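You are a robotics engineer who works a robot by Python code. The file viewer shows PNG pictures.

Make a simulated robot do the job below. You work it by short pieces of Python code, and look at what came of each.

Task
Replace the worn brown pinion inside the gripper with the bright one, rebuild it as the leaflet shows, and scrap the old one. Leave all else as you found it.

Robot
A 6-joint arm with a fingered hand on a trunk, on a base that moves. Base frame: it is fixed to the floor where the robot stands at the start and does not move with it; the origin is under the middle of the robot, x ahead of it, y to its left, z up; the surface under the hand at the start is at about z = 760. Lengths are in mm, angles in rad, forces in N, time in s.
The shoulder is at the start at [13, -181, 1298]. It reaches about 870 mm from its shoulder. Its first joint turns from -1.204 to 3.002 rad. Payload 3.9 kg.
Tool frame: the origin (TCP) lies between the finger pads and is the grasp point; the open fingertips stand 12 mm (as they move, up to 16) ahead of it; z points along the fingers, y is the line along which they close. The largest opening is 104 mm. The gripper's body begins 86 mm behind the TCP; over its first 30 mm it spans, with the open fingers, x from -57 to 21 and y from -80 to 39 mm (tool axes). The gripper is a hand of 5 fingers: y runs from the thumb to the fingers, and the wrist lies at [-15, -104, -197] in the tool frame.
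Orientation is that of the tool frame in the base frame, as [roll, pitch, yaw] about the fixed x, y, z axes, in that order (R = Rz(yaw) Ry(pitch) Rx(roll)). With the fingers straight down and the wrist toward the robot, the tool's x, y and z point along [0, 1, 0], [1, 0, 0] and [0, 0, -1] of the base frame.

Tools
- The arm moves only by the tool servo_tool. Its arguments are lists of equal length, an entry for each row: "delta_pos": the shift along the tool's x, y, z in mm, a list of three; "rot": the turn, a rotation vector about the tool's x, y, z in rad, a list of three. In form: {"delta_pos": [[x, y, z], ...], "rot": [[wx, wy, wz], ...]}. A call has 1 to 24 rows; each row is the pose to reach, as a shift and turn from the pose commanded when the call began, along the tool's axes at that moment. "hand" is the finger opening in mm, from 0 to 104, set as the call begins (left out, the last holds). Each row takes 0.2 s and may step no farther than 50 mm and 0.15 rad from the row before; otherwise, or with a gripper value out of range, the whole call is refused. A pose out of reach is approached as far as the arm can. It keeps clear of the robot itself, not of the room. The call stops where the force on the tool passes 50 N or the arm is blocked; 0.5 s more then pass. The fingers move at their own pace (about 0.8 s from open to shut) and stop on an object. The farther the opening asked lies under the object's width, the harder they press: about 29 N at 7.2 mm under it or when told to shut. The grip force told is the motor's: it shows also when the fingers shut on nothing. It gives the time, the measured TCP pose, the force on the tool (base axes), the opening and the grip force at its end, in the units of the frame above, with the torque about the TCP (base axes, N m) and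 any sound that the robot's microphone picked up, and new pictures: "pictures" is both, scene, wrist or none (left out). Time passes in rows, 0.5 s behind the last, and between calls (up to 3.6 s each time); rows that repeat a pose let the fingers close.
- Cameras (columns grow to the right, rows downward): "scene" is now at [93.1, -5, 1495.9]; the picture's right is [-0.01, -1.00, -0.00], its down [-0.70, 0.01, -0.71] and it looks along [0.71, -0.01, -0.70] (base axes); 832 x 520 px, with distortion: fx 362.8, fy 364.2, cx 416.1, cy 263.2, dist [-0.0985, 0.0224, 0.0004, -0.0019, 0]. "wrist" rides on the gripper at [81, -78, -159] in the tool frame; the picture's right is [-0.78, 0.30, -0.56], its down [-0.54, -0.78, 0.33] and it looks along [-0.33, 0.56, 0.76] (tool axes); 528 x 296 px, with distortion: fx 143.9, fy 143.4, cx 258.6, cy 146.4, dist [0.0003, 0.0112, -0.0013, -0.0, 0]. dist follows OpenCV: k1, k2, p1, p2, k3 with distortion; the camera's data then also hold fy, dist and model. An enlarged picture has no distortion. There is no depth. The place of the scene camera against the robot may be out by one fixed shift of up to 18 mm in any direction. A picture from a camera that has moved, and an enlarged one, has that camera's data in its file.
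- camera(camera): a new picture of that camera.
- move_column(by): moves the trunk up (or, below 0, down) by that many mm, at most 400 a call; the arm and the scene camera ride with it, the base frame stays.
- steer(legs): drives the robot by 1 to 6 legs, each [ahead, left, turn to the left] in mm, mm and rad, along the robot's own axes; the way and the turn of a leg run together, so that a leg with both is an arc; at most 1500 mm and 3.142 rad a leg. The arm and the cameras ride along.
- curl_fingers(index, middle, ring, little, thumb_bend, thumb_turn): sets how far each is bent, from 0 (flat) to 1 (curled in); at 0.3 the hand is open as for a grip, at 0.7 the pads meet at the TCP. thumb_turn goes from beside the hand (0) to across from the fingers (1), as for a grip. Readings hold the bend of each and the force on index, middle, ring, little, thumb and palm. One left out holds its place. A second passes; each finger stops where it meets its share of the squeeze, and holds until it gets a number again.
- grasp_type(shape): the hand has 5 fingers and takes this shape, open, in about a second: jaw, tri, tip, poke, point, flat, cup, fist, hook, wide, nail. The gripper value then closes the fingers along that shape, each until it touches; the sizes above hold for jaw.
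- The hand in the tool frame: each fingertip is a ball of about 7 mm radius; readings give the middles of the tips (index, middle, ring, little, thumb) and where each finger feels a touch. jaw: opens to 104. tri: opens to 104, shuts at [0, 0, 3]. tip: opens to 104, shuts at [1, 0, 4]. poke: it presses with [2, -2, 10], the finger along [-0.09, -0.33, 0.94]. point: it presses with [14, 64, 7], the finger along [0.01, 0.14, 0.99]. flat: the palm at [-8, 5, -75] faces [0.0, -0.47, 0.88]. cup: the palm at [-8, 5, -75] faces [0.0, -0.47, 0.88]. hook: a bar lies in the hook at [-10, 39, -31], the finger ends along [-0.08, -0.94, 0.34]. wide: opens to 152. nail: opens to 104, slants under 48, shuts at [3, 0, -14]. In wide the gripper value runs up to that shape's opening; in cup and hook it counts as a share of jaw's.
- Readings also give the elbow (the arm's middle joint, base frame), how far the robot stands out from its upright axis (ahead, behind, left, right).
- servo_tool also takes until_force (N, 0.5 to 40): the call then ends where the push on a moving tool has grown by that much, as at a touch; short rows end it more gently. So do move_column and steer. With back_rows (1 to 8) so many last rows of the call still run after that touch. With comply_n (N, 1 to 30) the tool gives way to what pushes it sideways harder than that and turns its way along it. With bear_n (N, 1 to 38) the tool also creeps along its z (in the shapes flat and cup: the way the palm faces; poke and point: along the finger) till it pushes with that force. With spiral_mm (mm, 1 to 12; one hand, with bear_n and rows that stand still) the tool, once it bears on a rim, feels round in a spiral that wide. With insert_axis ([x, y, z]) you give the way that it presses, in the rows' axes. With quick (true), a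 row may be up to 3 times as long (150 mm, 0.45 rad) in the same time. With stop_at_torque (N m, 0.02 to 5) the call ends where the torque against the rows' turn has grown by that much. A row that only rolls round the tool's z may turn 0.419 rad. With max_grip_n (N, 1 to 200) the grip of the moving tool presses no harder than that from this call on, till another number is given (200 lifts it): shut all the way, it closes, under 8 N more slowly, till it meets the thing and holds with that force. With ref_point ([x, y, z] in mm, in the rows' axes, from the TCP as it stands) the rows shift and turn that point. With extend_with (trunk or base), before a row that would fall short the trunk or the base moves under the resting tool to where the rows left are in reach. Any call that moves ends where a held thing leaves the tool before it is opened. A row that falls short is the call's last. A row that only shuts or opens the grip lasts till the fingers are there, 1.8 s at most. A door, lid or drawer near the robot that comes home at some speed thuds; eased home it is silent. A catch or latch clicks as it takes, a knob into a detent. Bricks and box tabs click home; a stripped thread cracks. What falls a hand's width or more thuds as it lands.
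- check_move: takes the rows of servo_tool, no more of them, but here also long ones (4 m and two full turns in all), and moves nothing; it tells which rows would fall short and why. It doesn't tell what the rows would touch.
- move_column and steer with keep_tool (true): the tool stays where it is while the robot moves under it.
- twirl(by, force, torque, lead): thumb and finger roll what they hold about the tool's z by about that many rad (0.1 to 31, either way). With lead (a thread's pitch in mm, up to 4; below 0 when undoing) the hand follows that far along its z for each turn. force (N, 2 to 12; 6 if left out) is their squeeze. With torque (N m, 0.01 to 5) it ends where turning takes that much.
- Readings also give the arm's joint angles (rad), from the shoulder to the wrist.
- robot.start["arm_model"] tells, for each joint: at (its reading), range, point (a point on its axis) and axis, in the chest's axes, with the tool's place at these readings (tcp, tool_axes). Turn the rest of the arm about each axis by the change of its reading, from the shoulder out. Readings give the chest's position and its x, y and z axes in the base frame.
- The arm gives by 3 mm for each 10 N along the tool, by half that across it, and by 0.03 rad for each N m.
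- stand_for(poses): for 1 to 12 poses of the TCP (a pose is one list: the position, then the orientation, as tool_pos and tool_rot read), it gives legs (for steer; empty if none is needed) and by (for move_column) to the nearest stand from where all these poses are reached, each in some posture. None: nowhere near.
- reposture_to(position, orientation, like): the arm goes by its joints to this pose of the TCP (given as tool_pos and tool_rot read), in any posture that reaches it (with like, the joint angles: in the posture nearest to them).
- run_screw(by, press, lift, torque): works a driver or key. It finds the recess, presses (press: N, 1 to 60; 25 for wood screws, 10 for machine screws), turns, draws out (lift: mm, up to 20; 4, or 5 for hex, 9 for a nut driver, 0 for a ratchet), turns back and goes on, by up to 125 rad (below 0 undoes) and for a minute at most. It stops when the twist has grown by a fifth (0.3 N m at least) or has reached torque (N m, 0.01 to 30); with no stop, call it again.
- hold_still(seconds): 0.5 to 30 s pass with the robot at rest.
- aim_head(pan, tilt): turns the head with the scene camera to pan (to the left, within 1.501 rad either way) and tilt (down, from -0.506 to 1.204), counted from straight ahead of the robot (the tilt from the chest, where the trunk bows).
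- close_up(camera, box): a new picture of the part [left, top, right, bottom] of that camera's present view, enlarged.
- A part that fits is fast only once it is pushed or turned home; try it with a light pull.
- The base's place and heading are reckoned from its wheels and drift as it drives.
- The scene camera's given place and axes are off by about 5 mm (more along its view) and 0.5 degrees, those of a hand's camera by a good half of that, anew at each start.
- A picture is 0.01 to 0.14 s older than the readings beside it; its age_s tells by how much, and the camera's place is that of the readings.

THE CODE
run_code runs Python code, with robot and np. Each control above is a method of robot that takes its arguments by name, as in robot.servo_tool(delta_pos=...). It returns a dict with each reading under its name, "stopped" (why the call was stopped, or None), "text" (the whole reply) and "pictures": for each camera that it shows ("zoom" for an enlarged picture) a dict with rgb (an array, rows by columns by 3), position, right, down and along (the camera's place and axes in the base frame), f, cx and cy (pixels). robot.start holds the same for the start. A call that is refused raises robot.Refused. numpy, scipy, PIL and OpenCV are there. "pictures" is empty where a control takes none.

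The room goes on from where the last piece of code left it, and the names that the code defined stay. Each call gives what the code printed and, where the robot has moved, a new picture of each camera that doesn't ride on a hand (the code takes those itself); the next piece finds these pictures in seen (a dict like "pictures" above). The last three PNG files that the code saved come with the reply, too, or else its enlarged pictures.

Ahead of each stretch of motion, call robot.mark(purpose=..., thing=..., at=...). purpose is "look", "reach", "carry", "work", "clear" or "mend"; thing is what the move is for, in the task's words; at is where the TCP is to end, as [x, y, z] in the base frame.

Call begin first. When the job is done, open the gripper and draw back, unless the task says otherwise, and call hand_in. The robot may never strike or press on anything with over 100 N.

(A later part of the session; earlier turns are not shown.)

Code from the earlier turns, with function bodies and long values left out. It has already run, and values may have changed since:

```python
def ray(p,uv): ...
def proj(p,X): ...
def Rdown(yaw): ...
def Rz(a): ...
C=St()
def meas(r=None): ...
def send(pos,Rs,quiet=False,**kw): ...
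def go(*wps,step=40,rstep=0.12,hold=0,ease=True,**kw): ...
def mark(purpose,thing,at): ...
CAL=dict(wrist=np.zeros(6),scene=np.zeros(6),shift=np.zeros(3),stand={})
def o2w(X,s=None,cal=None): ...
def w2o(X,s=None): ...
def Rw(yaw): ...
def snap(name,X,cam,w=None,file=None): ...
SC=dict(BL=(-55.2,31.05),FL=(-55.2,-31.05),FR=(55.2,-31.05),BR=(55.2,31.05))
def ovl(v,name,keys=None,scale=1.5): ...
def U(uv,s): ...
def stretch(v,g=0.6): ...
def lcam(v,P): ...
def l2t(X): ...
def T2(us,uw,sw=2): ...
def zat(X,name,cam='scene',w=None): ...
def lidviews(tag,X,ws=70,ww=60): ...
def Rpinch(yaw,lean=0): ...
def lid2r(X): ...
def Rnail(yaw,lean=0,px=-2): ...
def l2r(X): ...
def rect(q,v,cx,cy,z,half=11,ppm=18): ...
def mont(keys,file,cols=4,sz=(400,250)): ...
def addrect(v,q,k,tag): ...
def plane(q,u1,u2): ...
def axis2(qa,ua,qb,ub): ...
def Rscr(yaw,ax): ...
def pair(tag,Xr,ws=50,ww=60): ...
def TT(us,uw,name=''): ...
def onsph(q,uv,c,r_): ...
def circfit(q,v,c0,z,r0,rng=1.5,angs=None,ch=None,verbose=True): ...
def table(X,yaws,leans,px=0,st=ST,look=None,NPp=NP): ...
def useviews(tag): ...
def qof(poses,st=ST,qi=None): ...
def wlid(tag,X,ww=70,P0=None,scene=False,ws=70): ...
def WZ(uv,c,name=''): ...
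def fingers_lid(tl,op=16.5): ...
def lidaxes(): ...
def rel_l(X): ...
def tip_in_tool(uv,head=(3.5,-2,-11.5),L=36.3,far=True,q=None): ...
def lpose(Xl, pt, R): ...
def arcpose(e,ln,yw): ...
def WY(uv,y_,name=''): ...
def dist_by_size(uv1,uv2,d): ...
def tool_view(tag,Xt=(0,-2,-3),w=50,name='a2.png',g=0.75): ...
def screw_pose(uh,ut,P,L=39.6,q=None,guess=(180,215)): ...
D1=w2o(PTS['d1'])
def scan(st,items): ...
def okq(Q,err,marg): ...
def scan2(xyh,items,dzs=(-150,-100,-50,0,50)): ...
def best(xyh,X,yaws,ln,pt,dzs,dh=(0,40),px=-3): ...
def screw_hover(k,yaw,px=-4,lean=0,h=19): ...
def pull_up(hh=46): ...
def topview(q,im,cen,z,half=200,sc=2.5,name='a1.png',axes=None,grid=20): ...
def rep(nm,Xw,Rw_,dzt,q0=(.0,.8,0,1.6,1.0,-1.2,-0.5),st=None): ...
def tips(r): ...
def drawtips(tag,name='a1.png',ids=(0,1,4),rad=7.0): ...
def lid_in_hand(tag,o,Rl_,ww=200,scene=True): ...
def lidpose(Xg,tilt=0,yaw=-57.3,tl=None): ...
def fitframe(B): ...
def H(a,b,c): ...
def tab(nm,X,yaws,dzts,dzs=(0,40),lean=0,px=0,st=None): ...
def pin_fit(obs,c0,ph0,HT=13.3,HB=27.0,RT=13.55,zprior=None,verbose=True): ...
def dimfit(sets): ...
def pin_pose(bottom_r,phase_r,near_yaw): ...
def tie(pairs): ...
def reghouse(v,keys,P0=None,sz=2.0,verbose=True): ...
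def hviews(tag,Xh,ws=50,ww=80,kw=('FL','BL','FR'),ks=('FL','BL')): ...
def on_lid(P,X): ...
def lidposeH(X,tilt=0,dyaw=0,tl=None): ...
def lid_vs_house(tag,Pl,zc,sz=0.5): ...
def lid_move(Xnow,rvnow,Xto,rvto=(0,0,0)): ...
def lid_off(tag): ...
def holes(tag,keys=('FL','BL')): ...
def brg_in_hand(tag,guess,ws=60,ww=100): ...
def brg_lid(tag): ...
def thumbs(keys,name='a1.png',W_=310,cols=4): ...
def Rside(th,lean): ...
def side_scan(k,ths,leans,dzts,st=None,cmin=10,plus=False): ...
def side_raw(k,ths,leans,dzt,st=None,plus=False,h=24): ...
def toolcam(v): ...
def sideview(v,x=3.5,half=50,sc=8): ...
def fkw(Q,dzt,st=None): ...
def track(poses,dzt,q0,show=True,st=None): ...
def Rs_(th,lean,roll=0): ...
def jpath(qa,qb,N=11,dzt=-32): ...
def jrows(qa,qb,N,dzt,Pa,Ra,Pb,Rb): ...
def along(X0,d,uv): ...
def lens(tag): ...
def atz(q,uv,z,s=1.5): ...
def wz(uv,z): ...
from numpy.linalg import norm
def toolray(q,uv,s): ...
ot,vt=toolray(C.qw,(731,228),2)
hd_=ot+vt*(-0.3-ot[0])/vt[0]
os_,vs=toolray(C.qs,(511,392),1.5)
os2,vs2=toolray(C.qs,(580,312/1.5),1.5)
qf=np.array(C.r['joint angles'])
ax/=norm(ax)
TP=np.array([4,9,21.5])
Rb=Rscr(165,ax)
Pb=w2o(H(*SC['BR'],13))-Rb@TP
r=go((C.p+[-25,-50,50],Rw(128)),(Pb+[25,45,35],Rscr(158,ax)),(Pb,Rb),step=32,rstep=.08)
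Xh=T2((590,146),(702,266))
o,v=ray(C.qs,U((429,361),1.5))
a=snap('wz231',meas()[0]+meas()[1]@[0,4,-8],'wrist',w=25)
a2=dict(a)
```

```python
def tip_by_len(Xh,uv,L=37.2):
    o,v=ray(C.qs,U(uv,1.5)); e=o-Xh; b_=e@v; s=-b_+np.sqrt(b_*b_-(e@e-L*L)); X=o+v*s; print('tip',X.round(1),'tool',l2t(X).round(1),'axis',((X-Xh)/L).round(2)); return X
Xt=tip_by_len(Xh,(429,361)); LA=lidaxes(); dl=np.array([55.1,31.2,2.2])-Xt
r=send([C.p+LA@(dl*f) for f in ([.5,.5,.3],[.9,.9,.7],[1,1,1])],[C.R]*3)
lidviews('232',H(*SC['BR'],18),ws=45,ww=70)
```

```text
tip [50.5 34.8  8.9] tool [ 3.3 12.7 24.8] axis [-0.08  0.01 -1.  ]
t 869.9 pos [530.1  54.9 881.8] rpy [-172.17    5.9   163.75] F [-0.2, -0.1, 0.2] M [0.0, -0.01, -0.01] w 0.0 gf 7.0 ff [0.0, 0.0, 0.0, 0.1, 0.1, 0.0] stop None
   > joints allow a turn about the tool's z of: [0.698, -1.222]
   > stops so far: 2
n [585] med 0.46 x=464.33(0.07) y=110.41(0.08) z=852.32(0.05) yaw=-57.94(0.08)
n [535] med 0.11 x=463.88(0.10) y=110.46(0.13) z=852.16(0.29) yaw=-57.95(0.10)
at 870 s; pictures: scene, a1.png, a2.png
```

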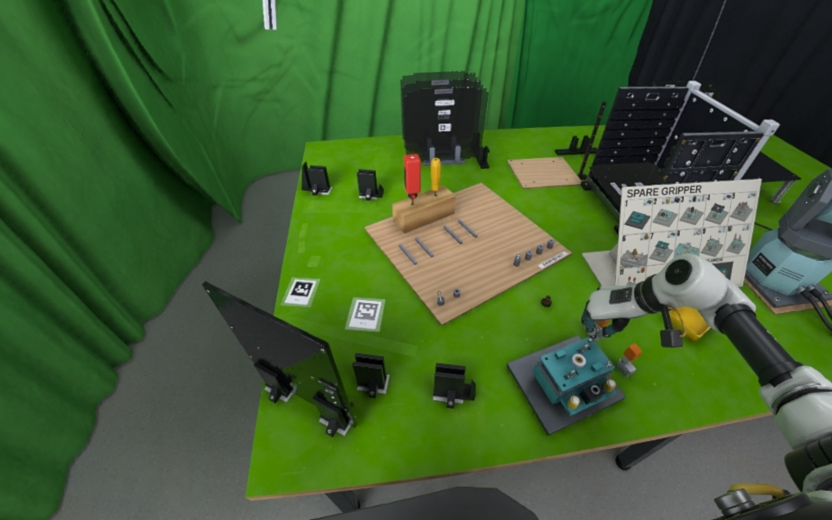

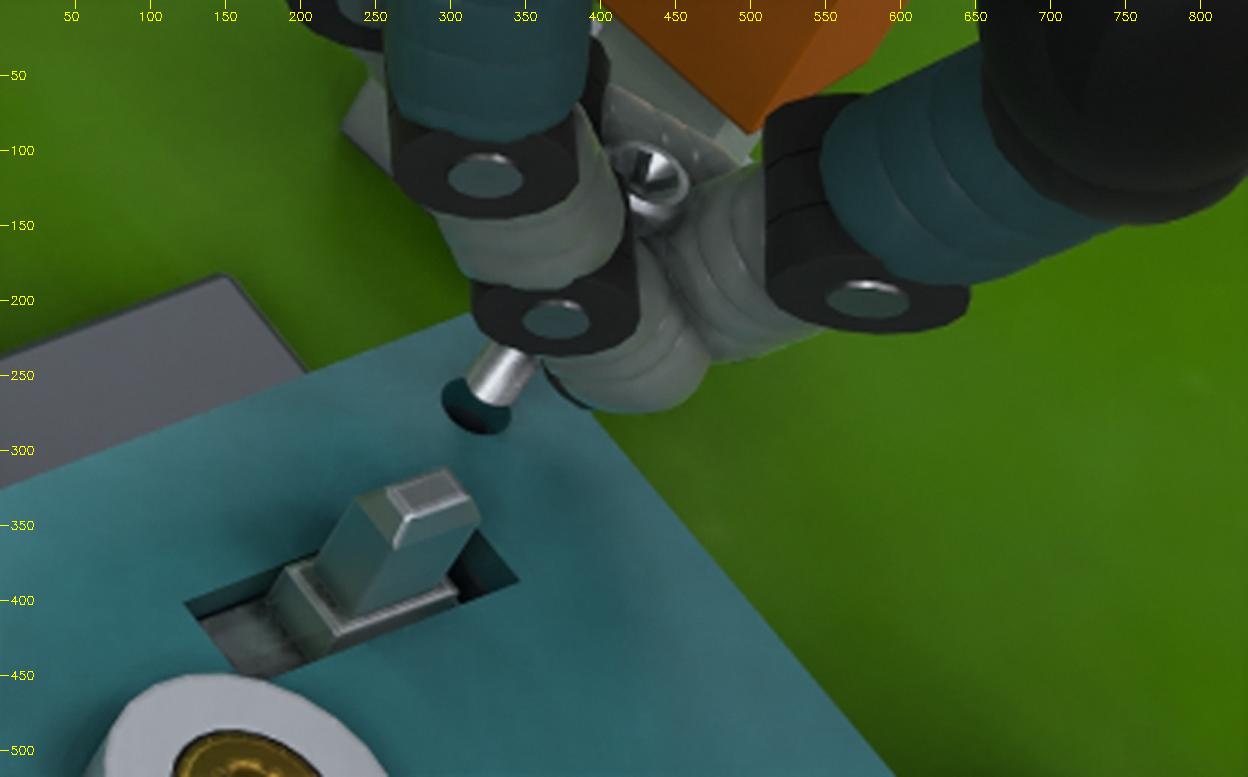

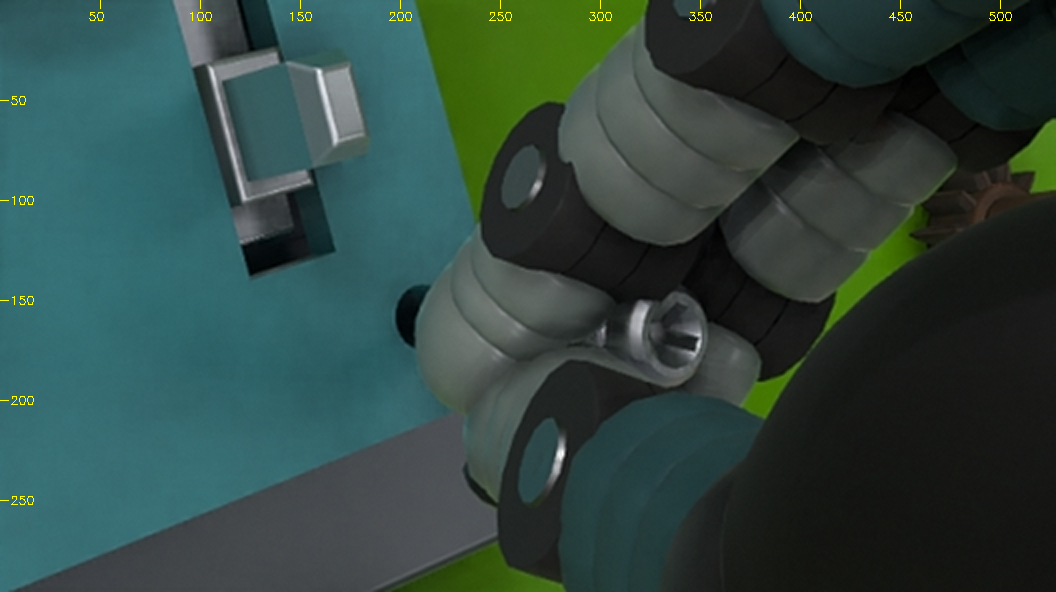

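```python
Xh=T2((652,172),(675,336)); Xt=tip_by_len(Xh,(492,387))
o,v=ray(C.qs,U((476,406),1.5)); hole=o-v*o[2]/v[2]; print('hole',hole)
LA=lidaxes(); dl=np.r_[hole[:2]+[0,.3]-Xt[:2],0]; print(dl)
if norm(dl)<2.2:
    p0=C.p.copy(); mark('work','screw into the back right hole',p0+[0,0,-12])
    r=send([p0+LA@(dl+[x,0,z]) for x,z in ((0,-1),(0,-3.5),(-.2,-6.5),(-.5,-9.5),(-.8,-12))],[C.R]*5,until_force=2.5)
    lidviews('233',H(*SC['BR'],14),ws=45,ww=70)
```

```text
lid [59.3 31.2 39. ] tool [ -2.4   5.5 -11.3] err 0.3
tip [56.4 31.4  1.9] tool [ 3.3 12.6 24.7] axis [-0.08  0.   -1.  ]
hole [54.86 30.92  0.  ]
[-1.54 -0.18  0.  ]
t 871.4 pos [528.9  55.3 868.7] rpy [-172.23    5.9   163.58] F [0.1, -0.2, 0.8] M [0.0, 0.0, -0.03] w 0.0 gf 7.4 ff [0.0, 0.1, 0.2, 0.0, 0.1, 0.0] stop None
   > joints allow a turn about the tool's z of: [0.698, -1.396]
   > stops so far: 2
n [574] med 0.45 x=464.28(0.07) y=110.40(0.08) z=852.32(0.05) yaw=-57.94(0.08)
n [512] med 0.12 x=464.30(0.09) y=111.30(0.14) z=852.50(0.27) yaw=-57.90(0.10)
at 871 s; pictures: scene, a1.png, a2.png
```

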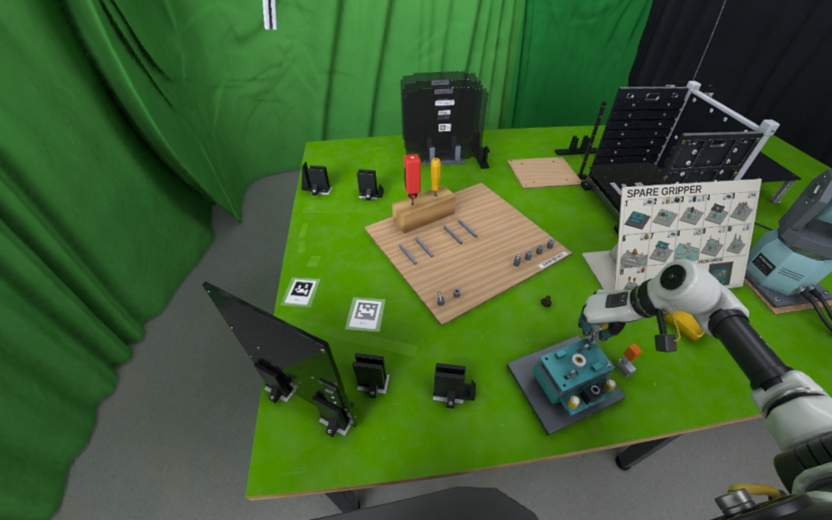

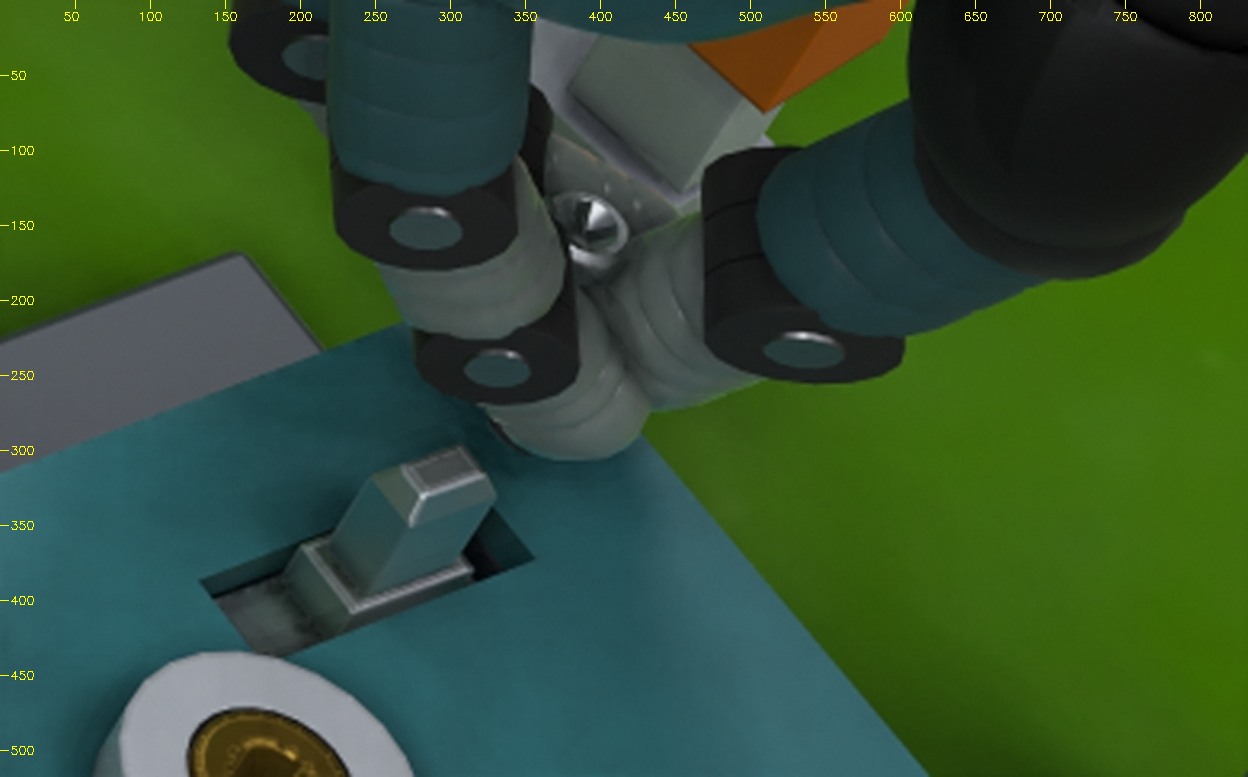

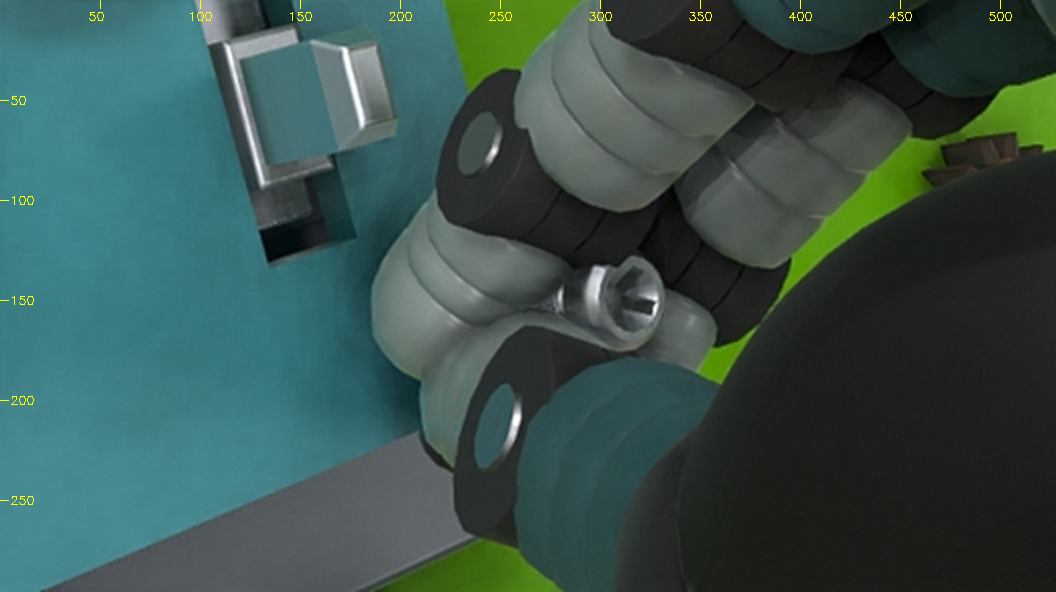

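```python
Xh=T2((592,224),(636,298))
mark('clear','screw in the back right hole',C.p)
r=send([C.p]*3,[C.R]*3,hand=31)
lidviews('234',H(*SC['BR'],12),ws=45,ww=70)
```

```text
lid [56.1 31.9 27.4] tool [ -2.    5.6 -12.2] err 0.5
t 872.8 pos [529.1  55.3 869. ] rpy [-172.23    5.9   163.58] F [-0.4, -0.2, -0.3] M [-0.01, -0.01, -0.01] w 31.6 gf 0.0 ff [0.3, 0.0, 0.1, 0.1, 0.0, 0.0] stop None
   > mean force: [-0.06, 0.07, 0.13]
   > joints allow a turn about the tool's z of: [0.698, -1.396]
   > stops so far: 2
n [594] med 0.44 x=464.88(0.07) y=110.66(0.08) z=852.32(0.05) yaw=-57.43(0.08)
n [533] med 0.12 x=464.65(0.09) y=111.50(0.13) z=852.60(0.26) yaw=-57.41(0.10)
at 873 s; pictures: scene, a1.png, a2.png
```

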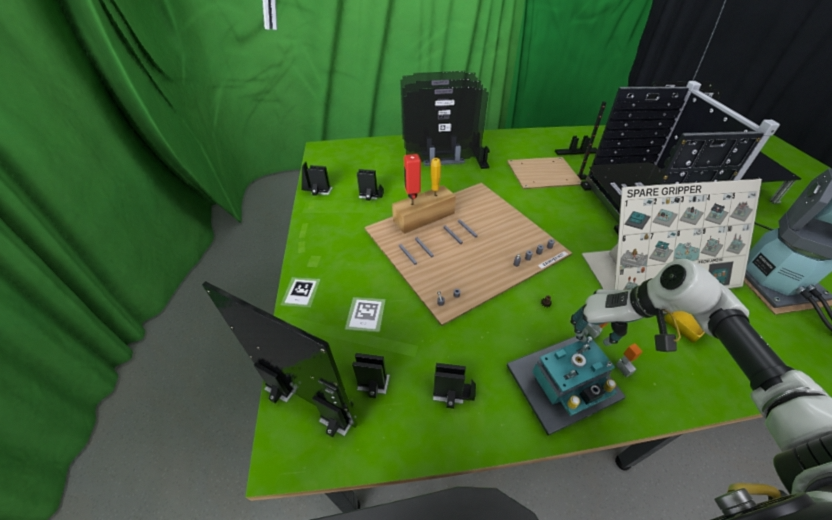

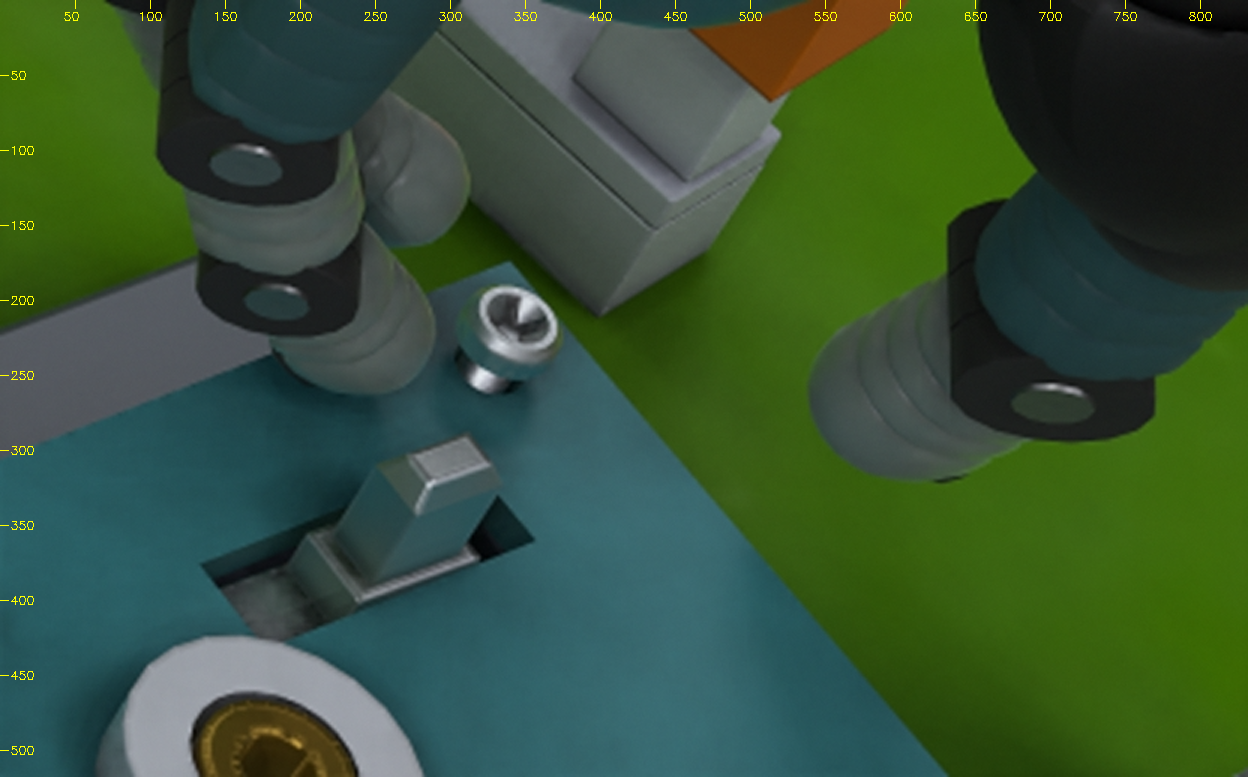

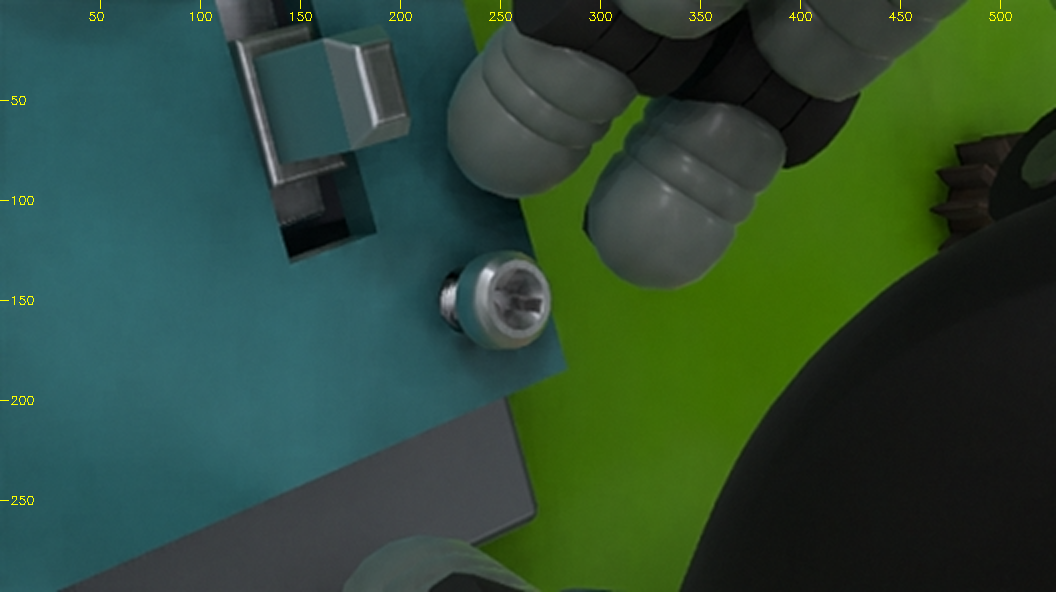

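```python
Xh=T2((517,316),(520,297))
Rd=Rw(130); e1=np.array([np.cos(np.radians(48)),np.sin(np.radians(48))])
Pd1=np.r_[D1[:2]+[1.3,0]+e1*1.5,0]-Rd@np.array([0,.5,0]); Pd1[2]=823
mark('reach','third screw',Pd1)
r=go((C.p+[0,0,30],C.R),(C.p+[25,70,55],Rw(152)),(Pd1+[-20,-50,50],Rw(134)),(Pd1,Rd),step=42,rstep=.1,hand=31); print(r['joint angles'])
pair('235',np.r_[D1[:2],803.],ws=45,ww=60)
```

```text
lid [55.7 31.8  7.6] tool [0.2 9.1 7.4] err 0.3
t 875.9 pos [648.8 394.4 823.8] rpy [-179.85    0.17  128.23] F [0.9, -0.4, 0.5] M [-0.02, 0.0, 0.01] w 31.6 gf 0.0 ff [0.1, 0.0, 0.1, 0.0, 0.0, 0.0] stop None
   > joints allow a turn about the tool's z of: [0.175, -0.524]
   > stops so far: 2
[0.616, 0.215, 0.0, 0.85, -2.639, 0.901, 2.576]
at 876 s; pictures: scene, a1.png, a2.png
```

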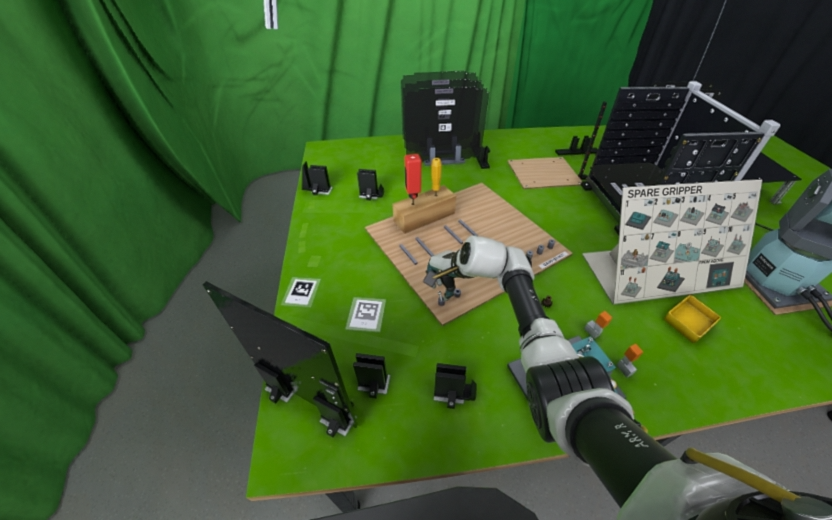

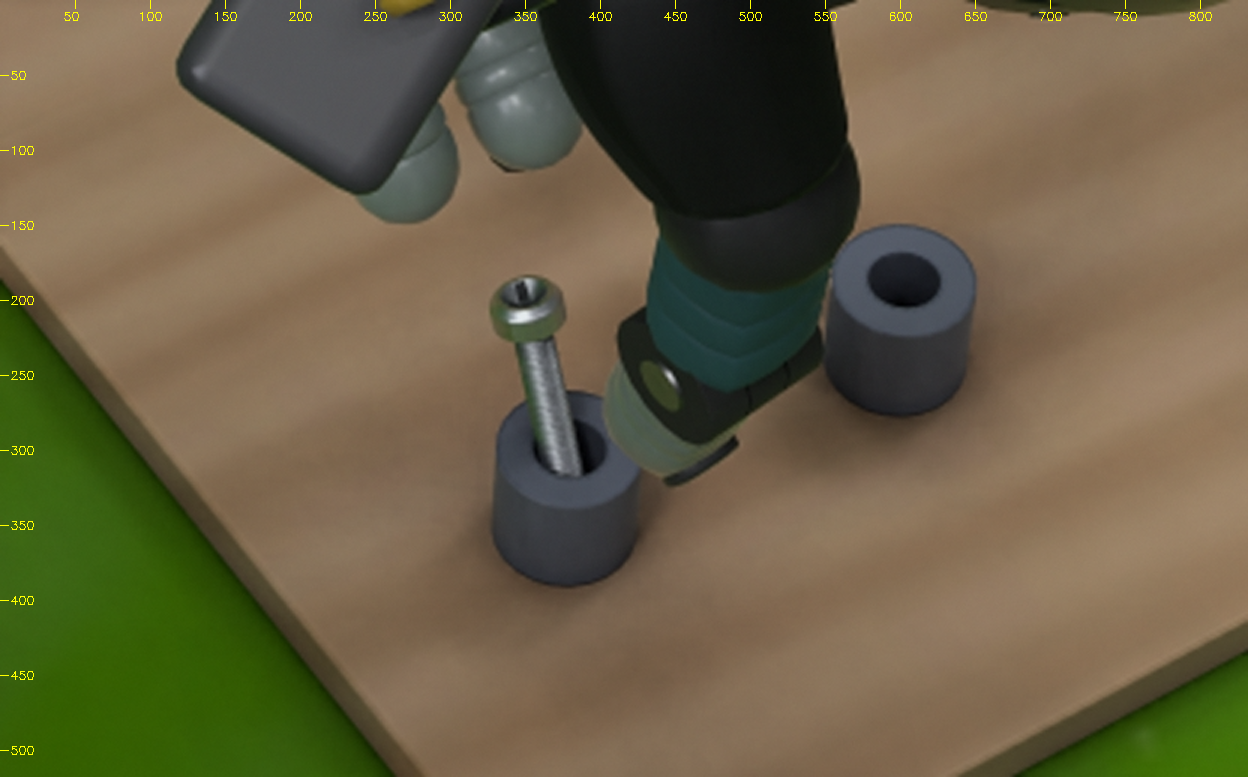

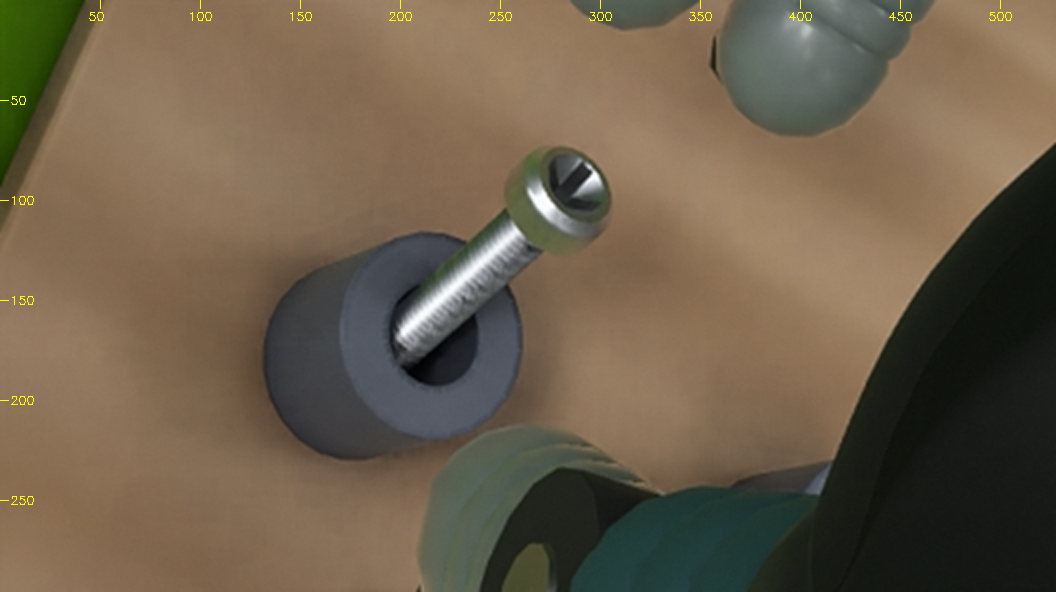

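```python
Xp=wz((433,335),784.0); Xh=wz((578,182),803.8)
e=(Xh-Xp)[:2]; e/=norm(e); tipxy=Xp[:2]-2.2*e
dt=l2t(np.r_[tipxy,784.0])-[0,.3,18.3]; print(dt)
B=C.p+C.R@dt; A=B+np.r_[e*3.5,0.3]
r=go((A,C.R),step=9,until_force=3)
if not r['stopped']:
    r=send([A+(B-A)*f for f in (.4,.8,1,1,1,1)],[C.R]*6,hand=1,max_grip_n=7); print(r['fingertips'])
    pair('236',np.r_[D1[:2],800.],ws=40,ww=55)
```

```text
[650.4 392.2 784. ] tool [-2.5 -1.1 37.6]
[657.5 399.4 803.8] tool [-1.2  9.  17.8]
[-2.73 -3.56 19.3 ]
t 877.6 pos [650.5 393.7 804.1] rpy [-179.91   -0.11  128.34] F [-0.3, 0.5, 0.5] M [0.03, 0.0, 0.03] w 31.6 gf 0.2 ff [0.0, 0.0, 0.1, 0.0, 0.0, 0.2] stop None
   > joints allow a turn about the tool's z of: [0.175, -0.349]
   > stops so far: 2
t 879.3 pos [648.3 390.6 803.9] rpy [-179.91   -0.11  128.23] F [0.5, -0.2, -0.3] M [-0.02, -0.04, 0.0] w 0.5 gf 7.3 ff [0.0, 1.7, 0.0, 0.1, 2.6, 0.0] stop None
   > mean force: [-0.17, -0.03, 0.24]
   > touch: [-, [-3.7, 8.3, -0.9], -, -, [2.2, 1.8, -0.2]]
   > joints allow a turn about the tool's z of: [0.175, -0.524]
   > stops so far: 2
[[8.3, 5.3, 2.7], [-8.7, 6.7, 2.7], [-25.8, -7.1, -56.5], [-35.5, -8.2, -63.5], [-0.5, -3.4, 2.7]]
at 879 s; pictures: scene, a1.png, a2.png
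```

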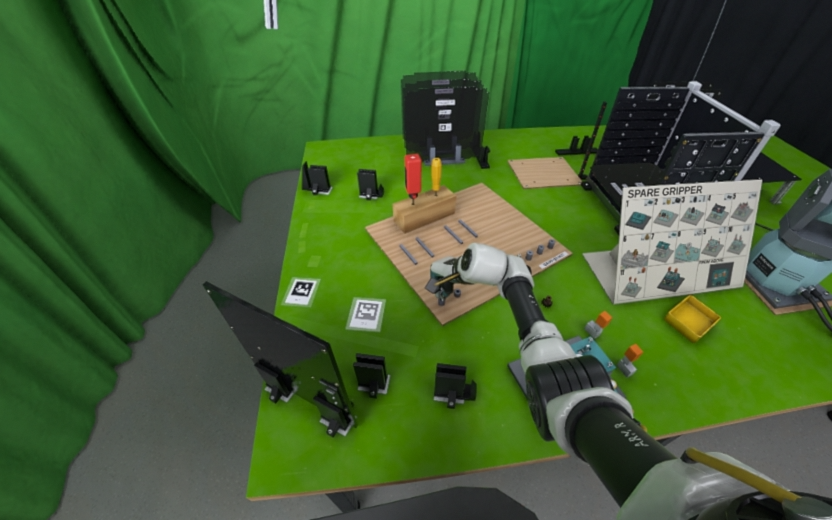

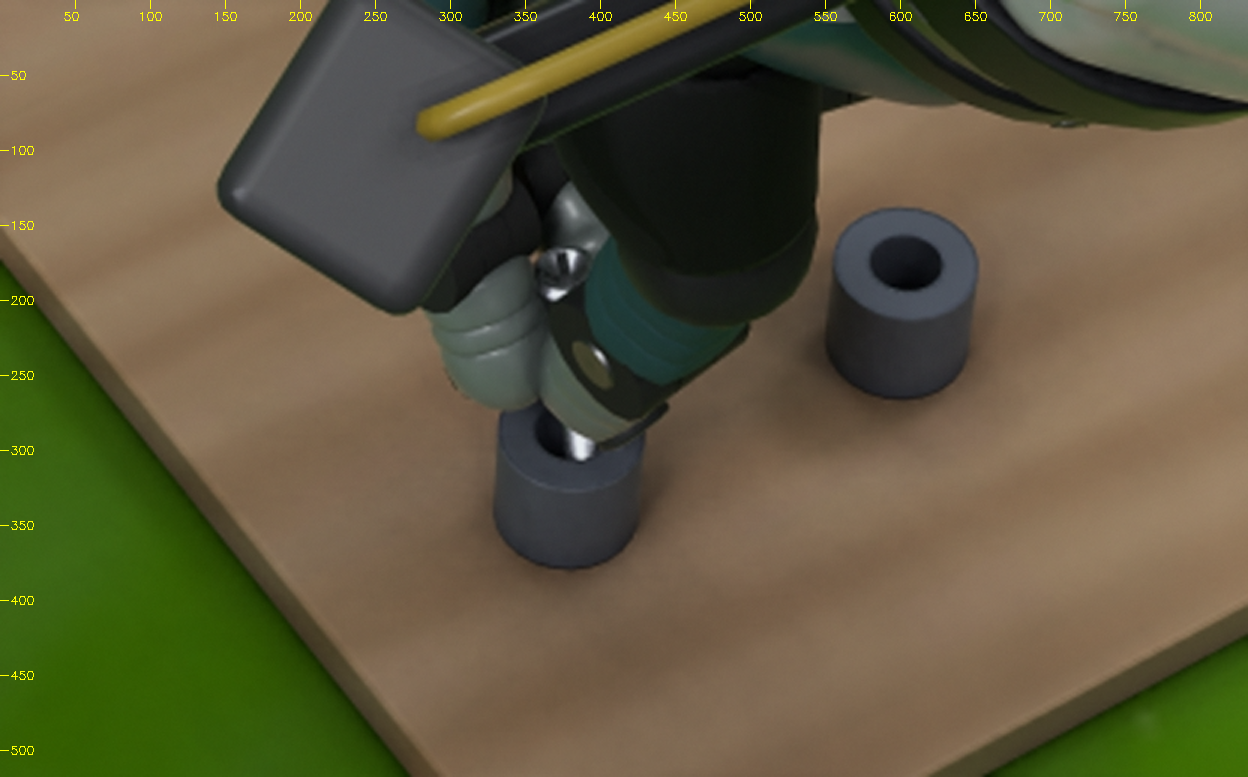

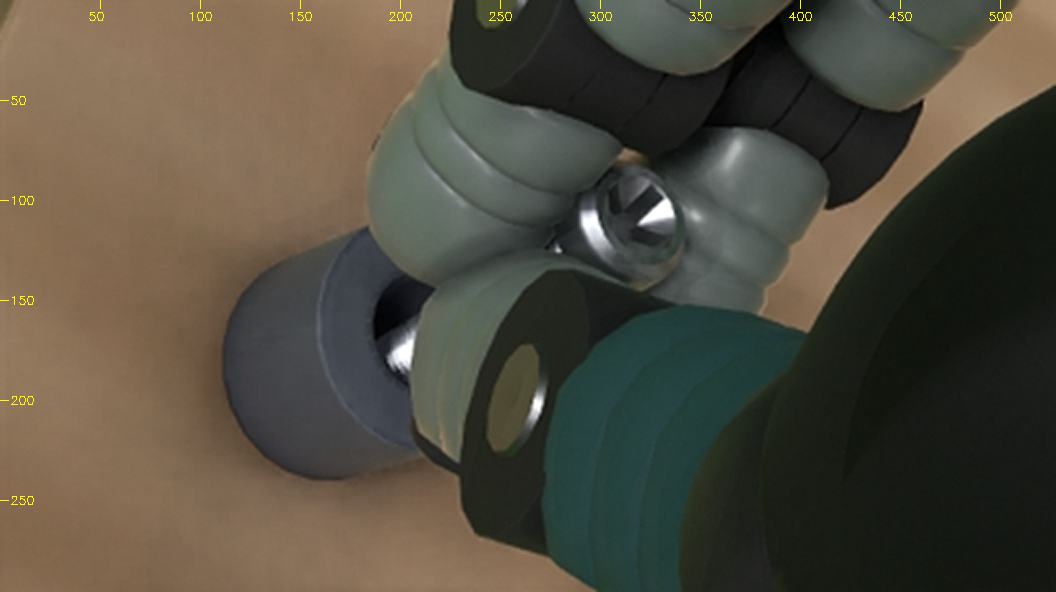

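```python
mark('carry','third screw to the back left hole',C.p+[0,0,32])
r=send([C.p+[0,0,z] for z in (1,5,12,22,32)],[C.R]*5); print(r['fingertips'])
p,R=meas(); pair('237',p+R@[0,5,10],ws=40,ww=55)
```

```text
t 880.8 pos [647.9 393.1 837.3] rpy [-179.91   -0.11  128.23] F [-0.2, -0.4, 0.2] M [0.03, 0.02, -0.01] w 0.0 gf 6.8 ff [0.1, 1.9, 0.0, 0.0, 0.0, 0.1] stop None
   > touch: [-, [-4.3, 10.0, -3.1], -, -, -]
   > joints allow a turn about the tool's z of: [0.175, -0.524]
   > stops so far: 2
[[9.7, 4.4, 3.6], [-9.0, 5.5, 2.4], [-25.3, -5.6, -66.5], [-36.7, -5.9, -71.7], [0.0, -1.7, 2.4]]
at 881 s; pictures: scene, a1.png, a2.png
```

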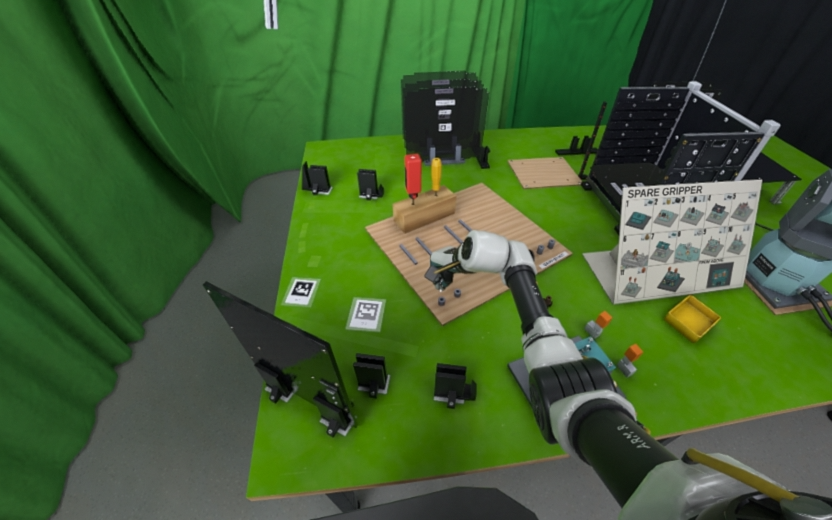

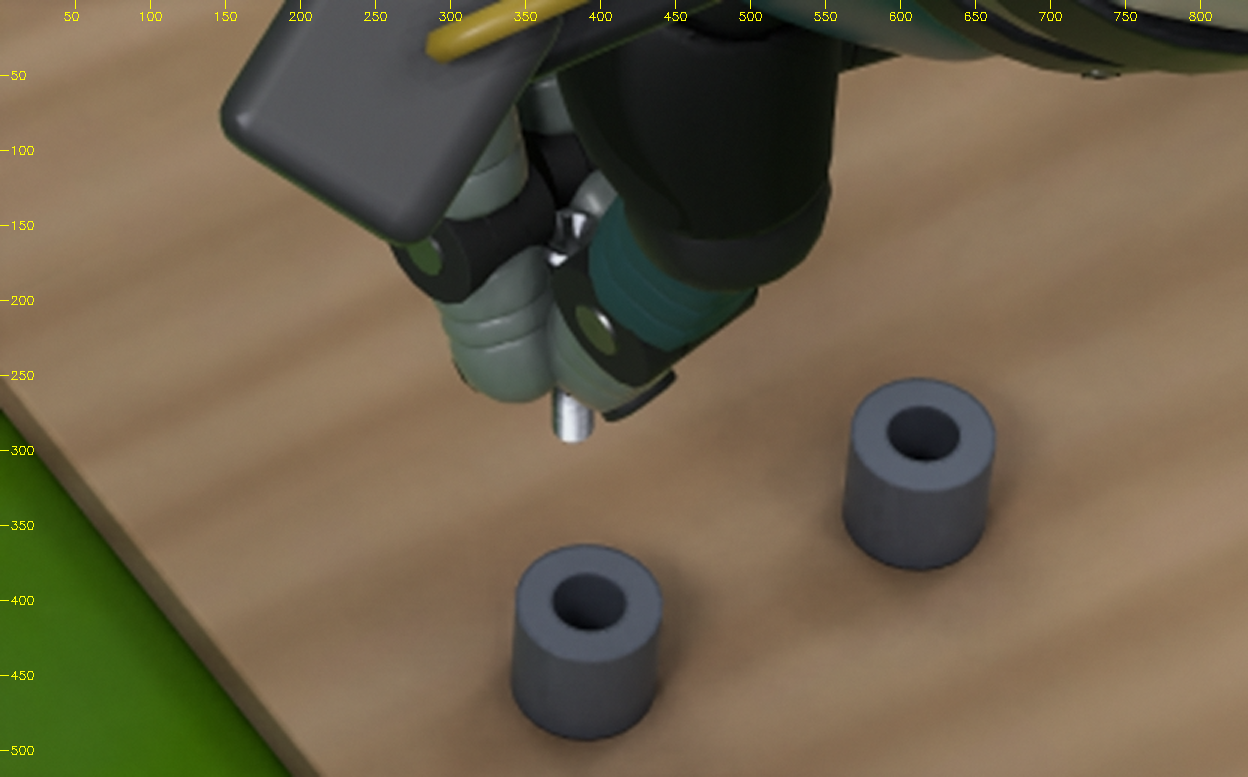

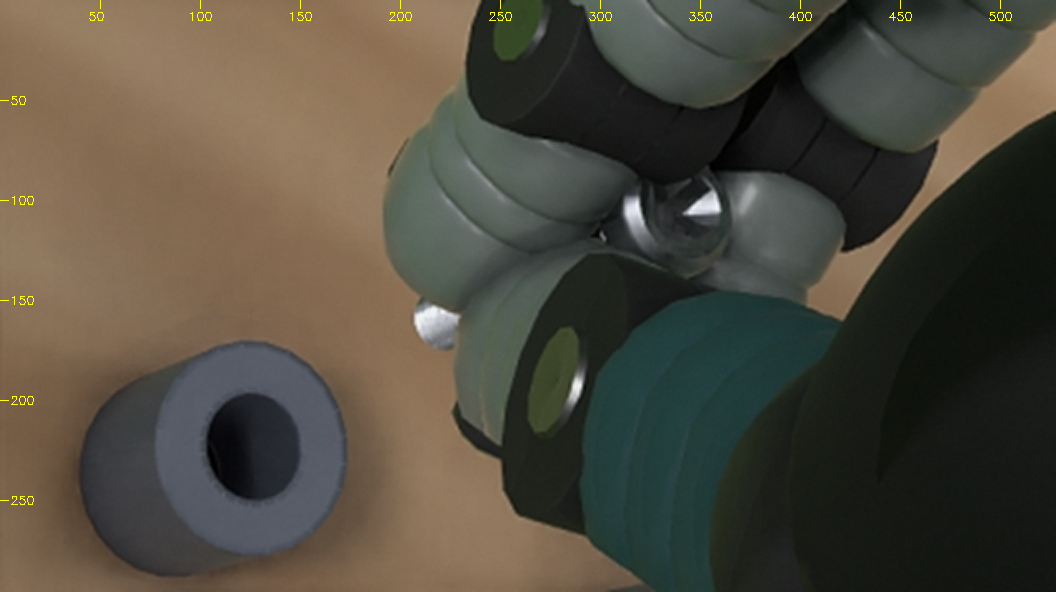

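```python
Xh=TT((572,226),(690,208),'head top'); Xt=TT((573,428),(437,323),'tip'); print(norm(Xh-Xt))
ot,vt=toolray(C.qw,(690,208),2); hd_=ot+vt*(-9-ot[2])/vt[2]
ot,vt=toolray(C.qw,(437,323),2); TP=ot+vt*(27.8-ot[2])/vt[2]; print(hd_,TP)
ax=TP-hd_; ax/=norm(ax); ax=(ax+[0,0,1])/norm(ax+[0,0,1])
Rb=Rscr(165,ax); Pb=w2o(H(*SC['BL'],10))-Rb@TP
rep('BL',o2w(Pb),Rz(CAL['stand'][13][2])@Rb,10,q0=[0,.9,0,1.6,-1.9,1.1,2.4])
mark('carry','third screw to the back left hole',Pb)
r=go((C.p+[-40,-45,50],Rw(138)),(Pb+[30,35,30],Rscr(159,ax)),(Pb,Rb),step=32,rstep=.08); print(r['joint angles'],r['fingertips'])
lidviews('238',H(*SC['BL'],20),ws=45,ww=70)
```

```text
head top [654.6 398.1 845.7] tool [ -0.2   6.9 -10.8] err 0.3
tip [656.1 396.6 808. ] tool [-2.3  7.2 27. ] err 0.3
37.84842902627842
[-0.76  7.7  -9.  ] [-2.38  7.54 27.8 ]
BL       10 err 0.0 marg 0.93 sv 63 vis 31 [-0.14  0.99  0.    1.49 -1.52  1.08  1.97] {}
t 884.1 pos [472.  154.7 887.9] rpy [179.85  -1.38 163.29] F [0.1, -0.1, -0.8] M [0.02, 0.01, 0.0] w 0.0 gf 6.4 ff [0.1, 1.7, 0.0, 0.1, 0.0, 0.0] stop None
   > touch: [-, [-4.0, 10.4, -2.7], -, -, -]
   > joints allow a turn about the tool's z of: [0.524, -1.047]
   > stops so far: 2
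[-0.112, 0.97, 0.0, 1.485, -1.557, 1.103, 1.976] [[9.7, 4.4, 3.6], [-9.0, 5.5, 2.4], [-26.3, -4.5, -65.9], [-36.7, -5.9, -71.7], [0.0, -1.7, 2.4]]
n [386] med 0.22 x=464.89(0.08) y=110.68(0.09) z=852.33(0.05) yaw=-57.44(0.09)
n [466] med 0.16 x=464.90(0.13) y=111.32(0.09) z=852.36(0.31) yaw=-57.47(0.12)
at 884 s; pictures: scene, a1.png, a2.png
```

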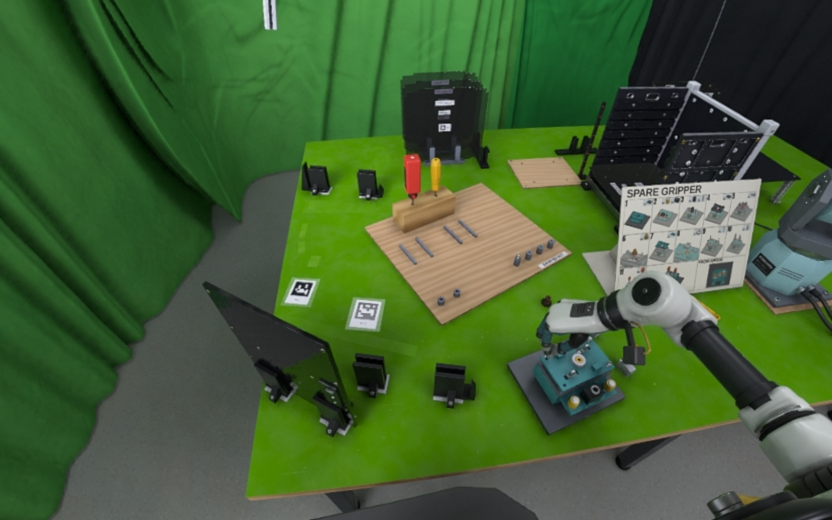

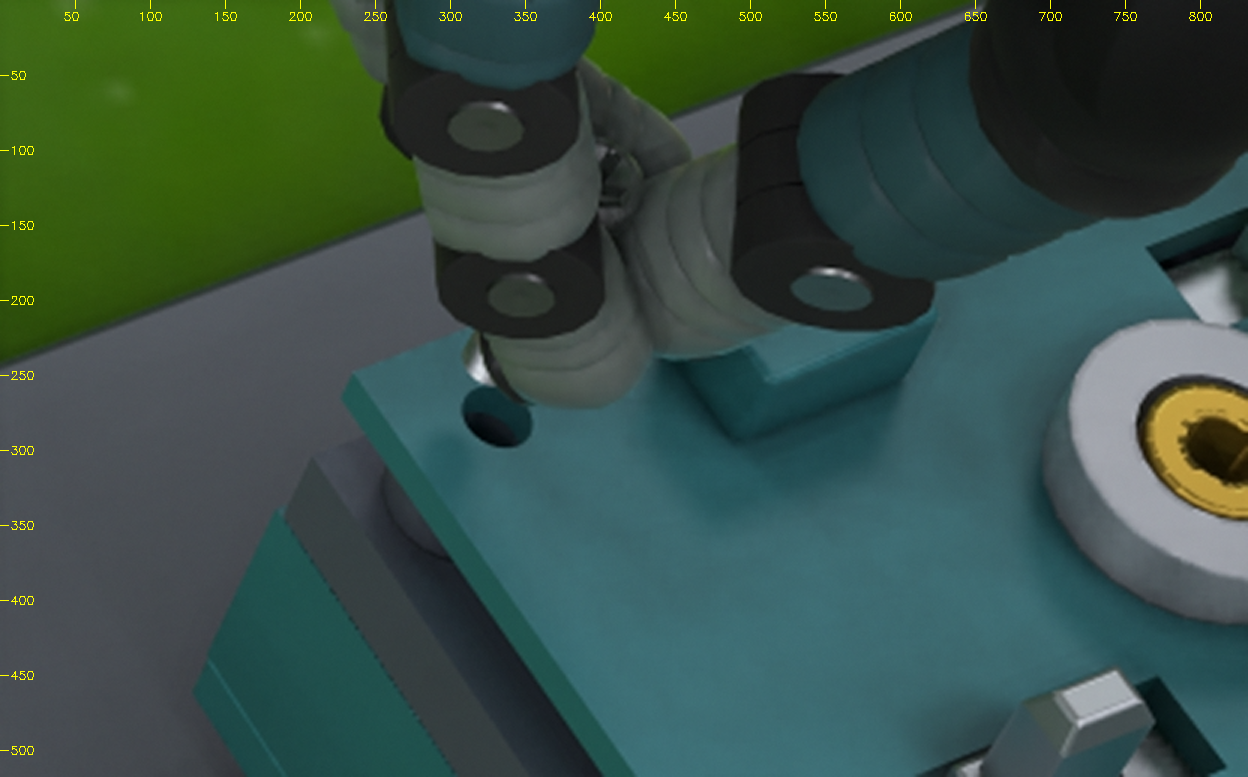

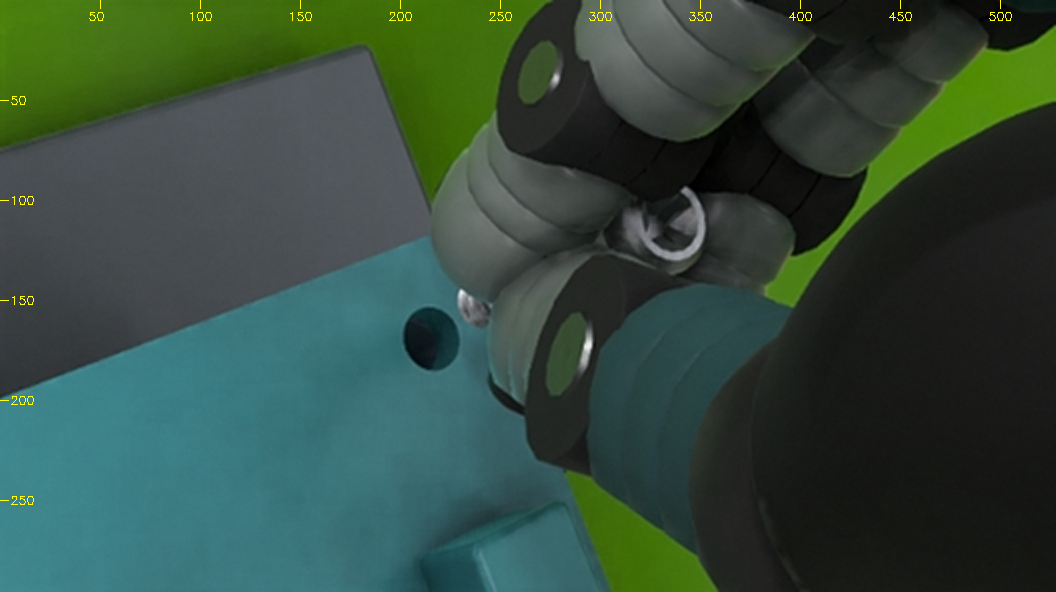

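```python
Xt=T2((487,364),(476,306)); Xh=T2((606,168),(672,224)); print(norm(Xh-Xt),(Xt-Xh)/norm(Xh-Xt))
hole=T2((497,417),(431,339))
LA=lidaxes(); tgt=np.r_[hole[:2]+[0,.35],1.8]; dl=tgt-Xt; print(dl)
r=send([C.p+LA@(dl*f) for f in ([.7,.7,.4],[1,1,1])],[C.R]*2)
lidviews('239',H(*SC['BL'],16),ws=45,ww=60)
```

```text
lid [-56.5  33.4   6.6] tool [-2.8  8.5 28.9] err 0.1
lid [-56.5  31.4  44.9] tool [-0.6  7.1 -9.4] err 0.1
38.31289275773514 [ 0.    0.05 -1.  ]
lid [-55.1  30.9   0. ] tool [-2.3  5.7 35.5] err 0.2
[ 1.34 -2.12 -4.83]
t 884.9 pos [472.5 154.1 884.5] rpy [179.91  -1.2  163.29] F [0.5, -0.3, -0.7] M [0.03, 0.0, -0.03] w 0.0 gf 7.5 ff [0.1, 1.7, 0.0, 0.0, 0.0, 0.0] stop None
   > touch: [-, [-3.8, 10.0, -2.5], -, -, -]
   > joints allow a turn about the tool's z of: [0.524, -1.047]
   > stops so far: 2
n [379] med 0.23 x=464.93(0.08) y=110.59(0.09) z=852.33(0.05) yaw=-57.44(0.09)
n [446] med 0.14 x=465.58(0.13) y=111.31(0.09) z=852.05(0.31) yaw=-57.46(0.12)
at 885 s; pictures: scene, a1.png, a2.png
```

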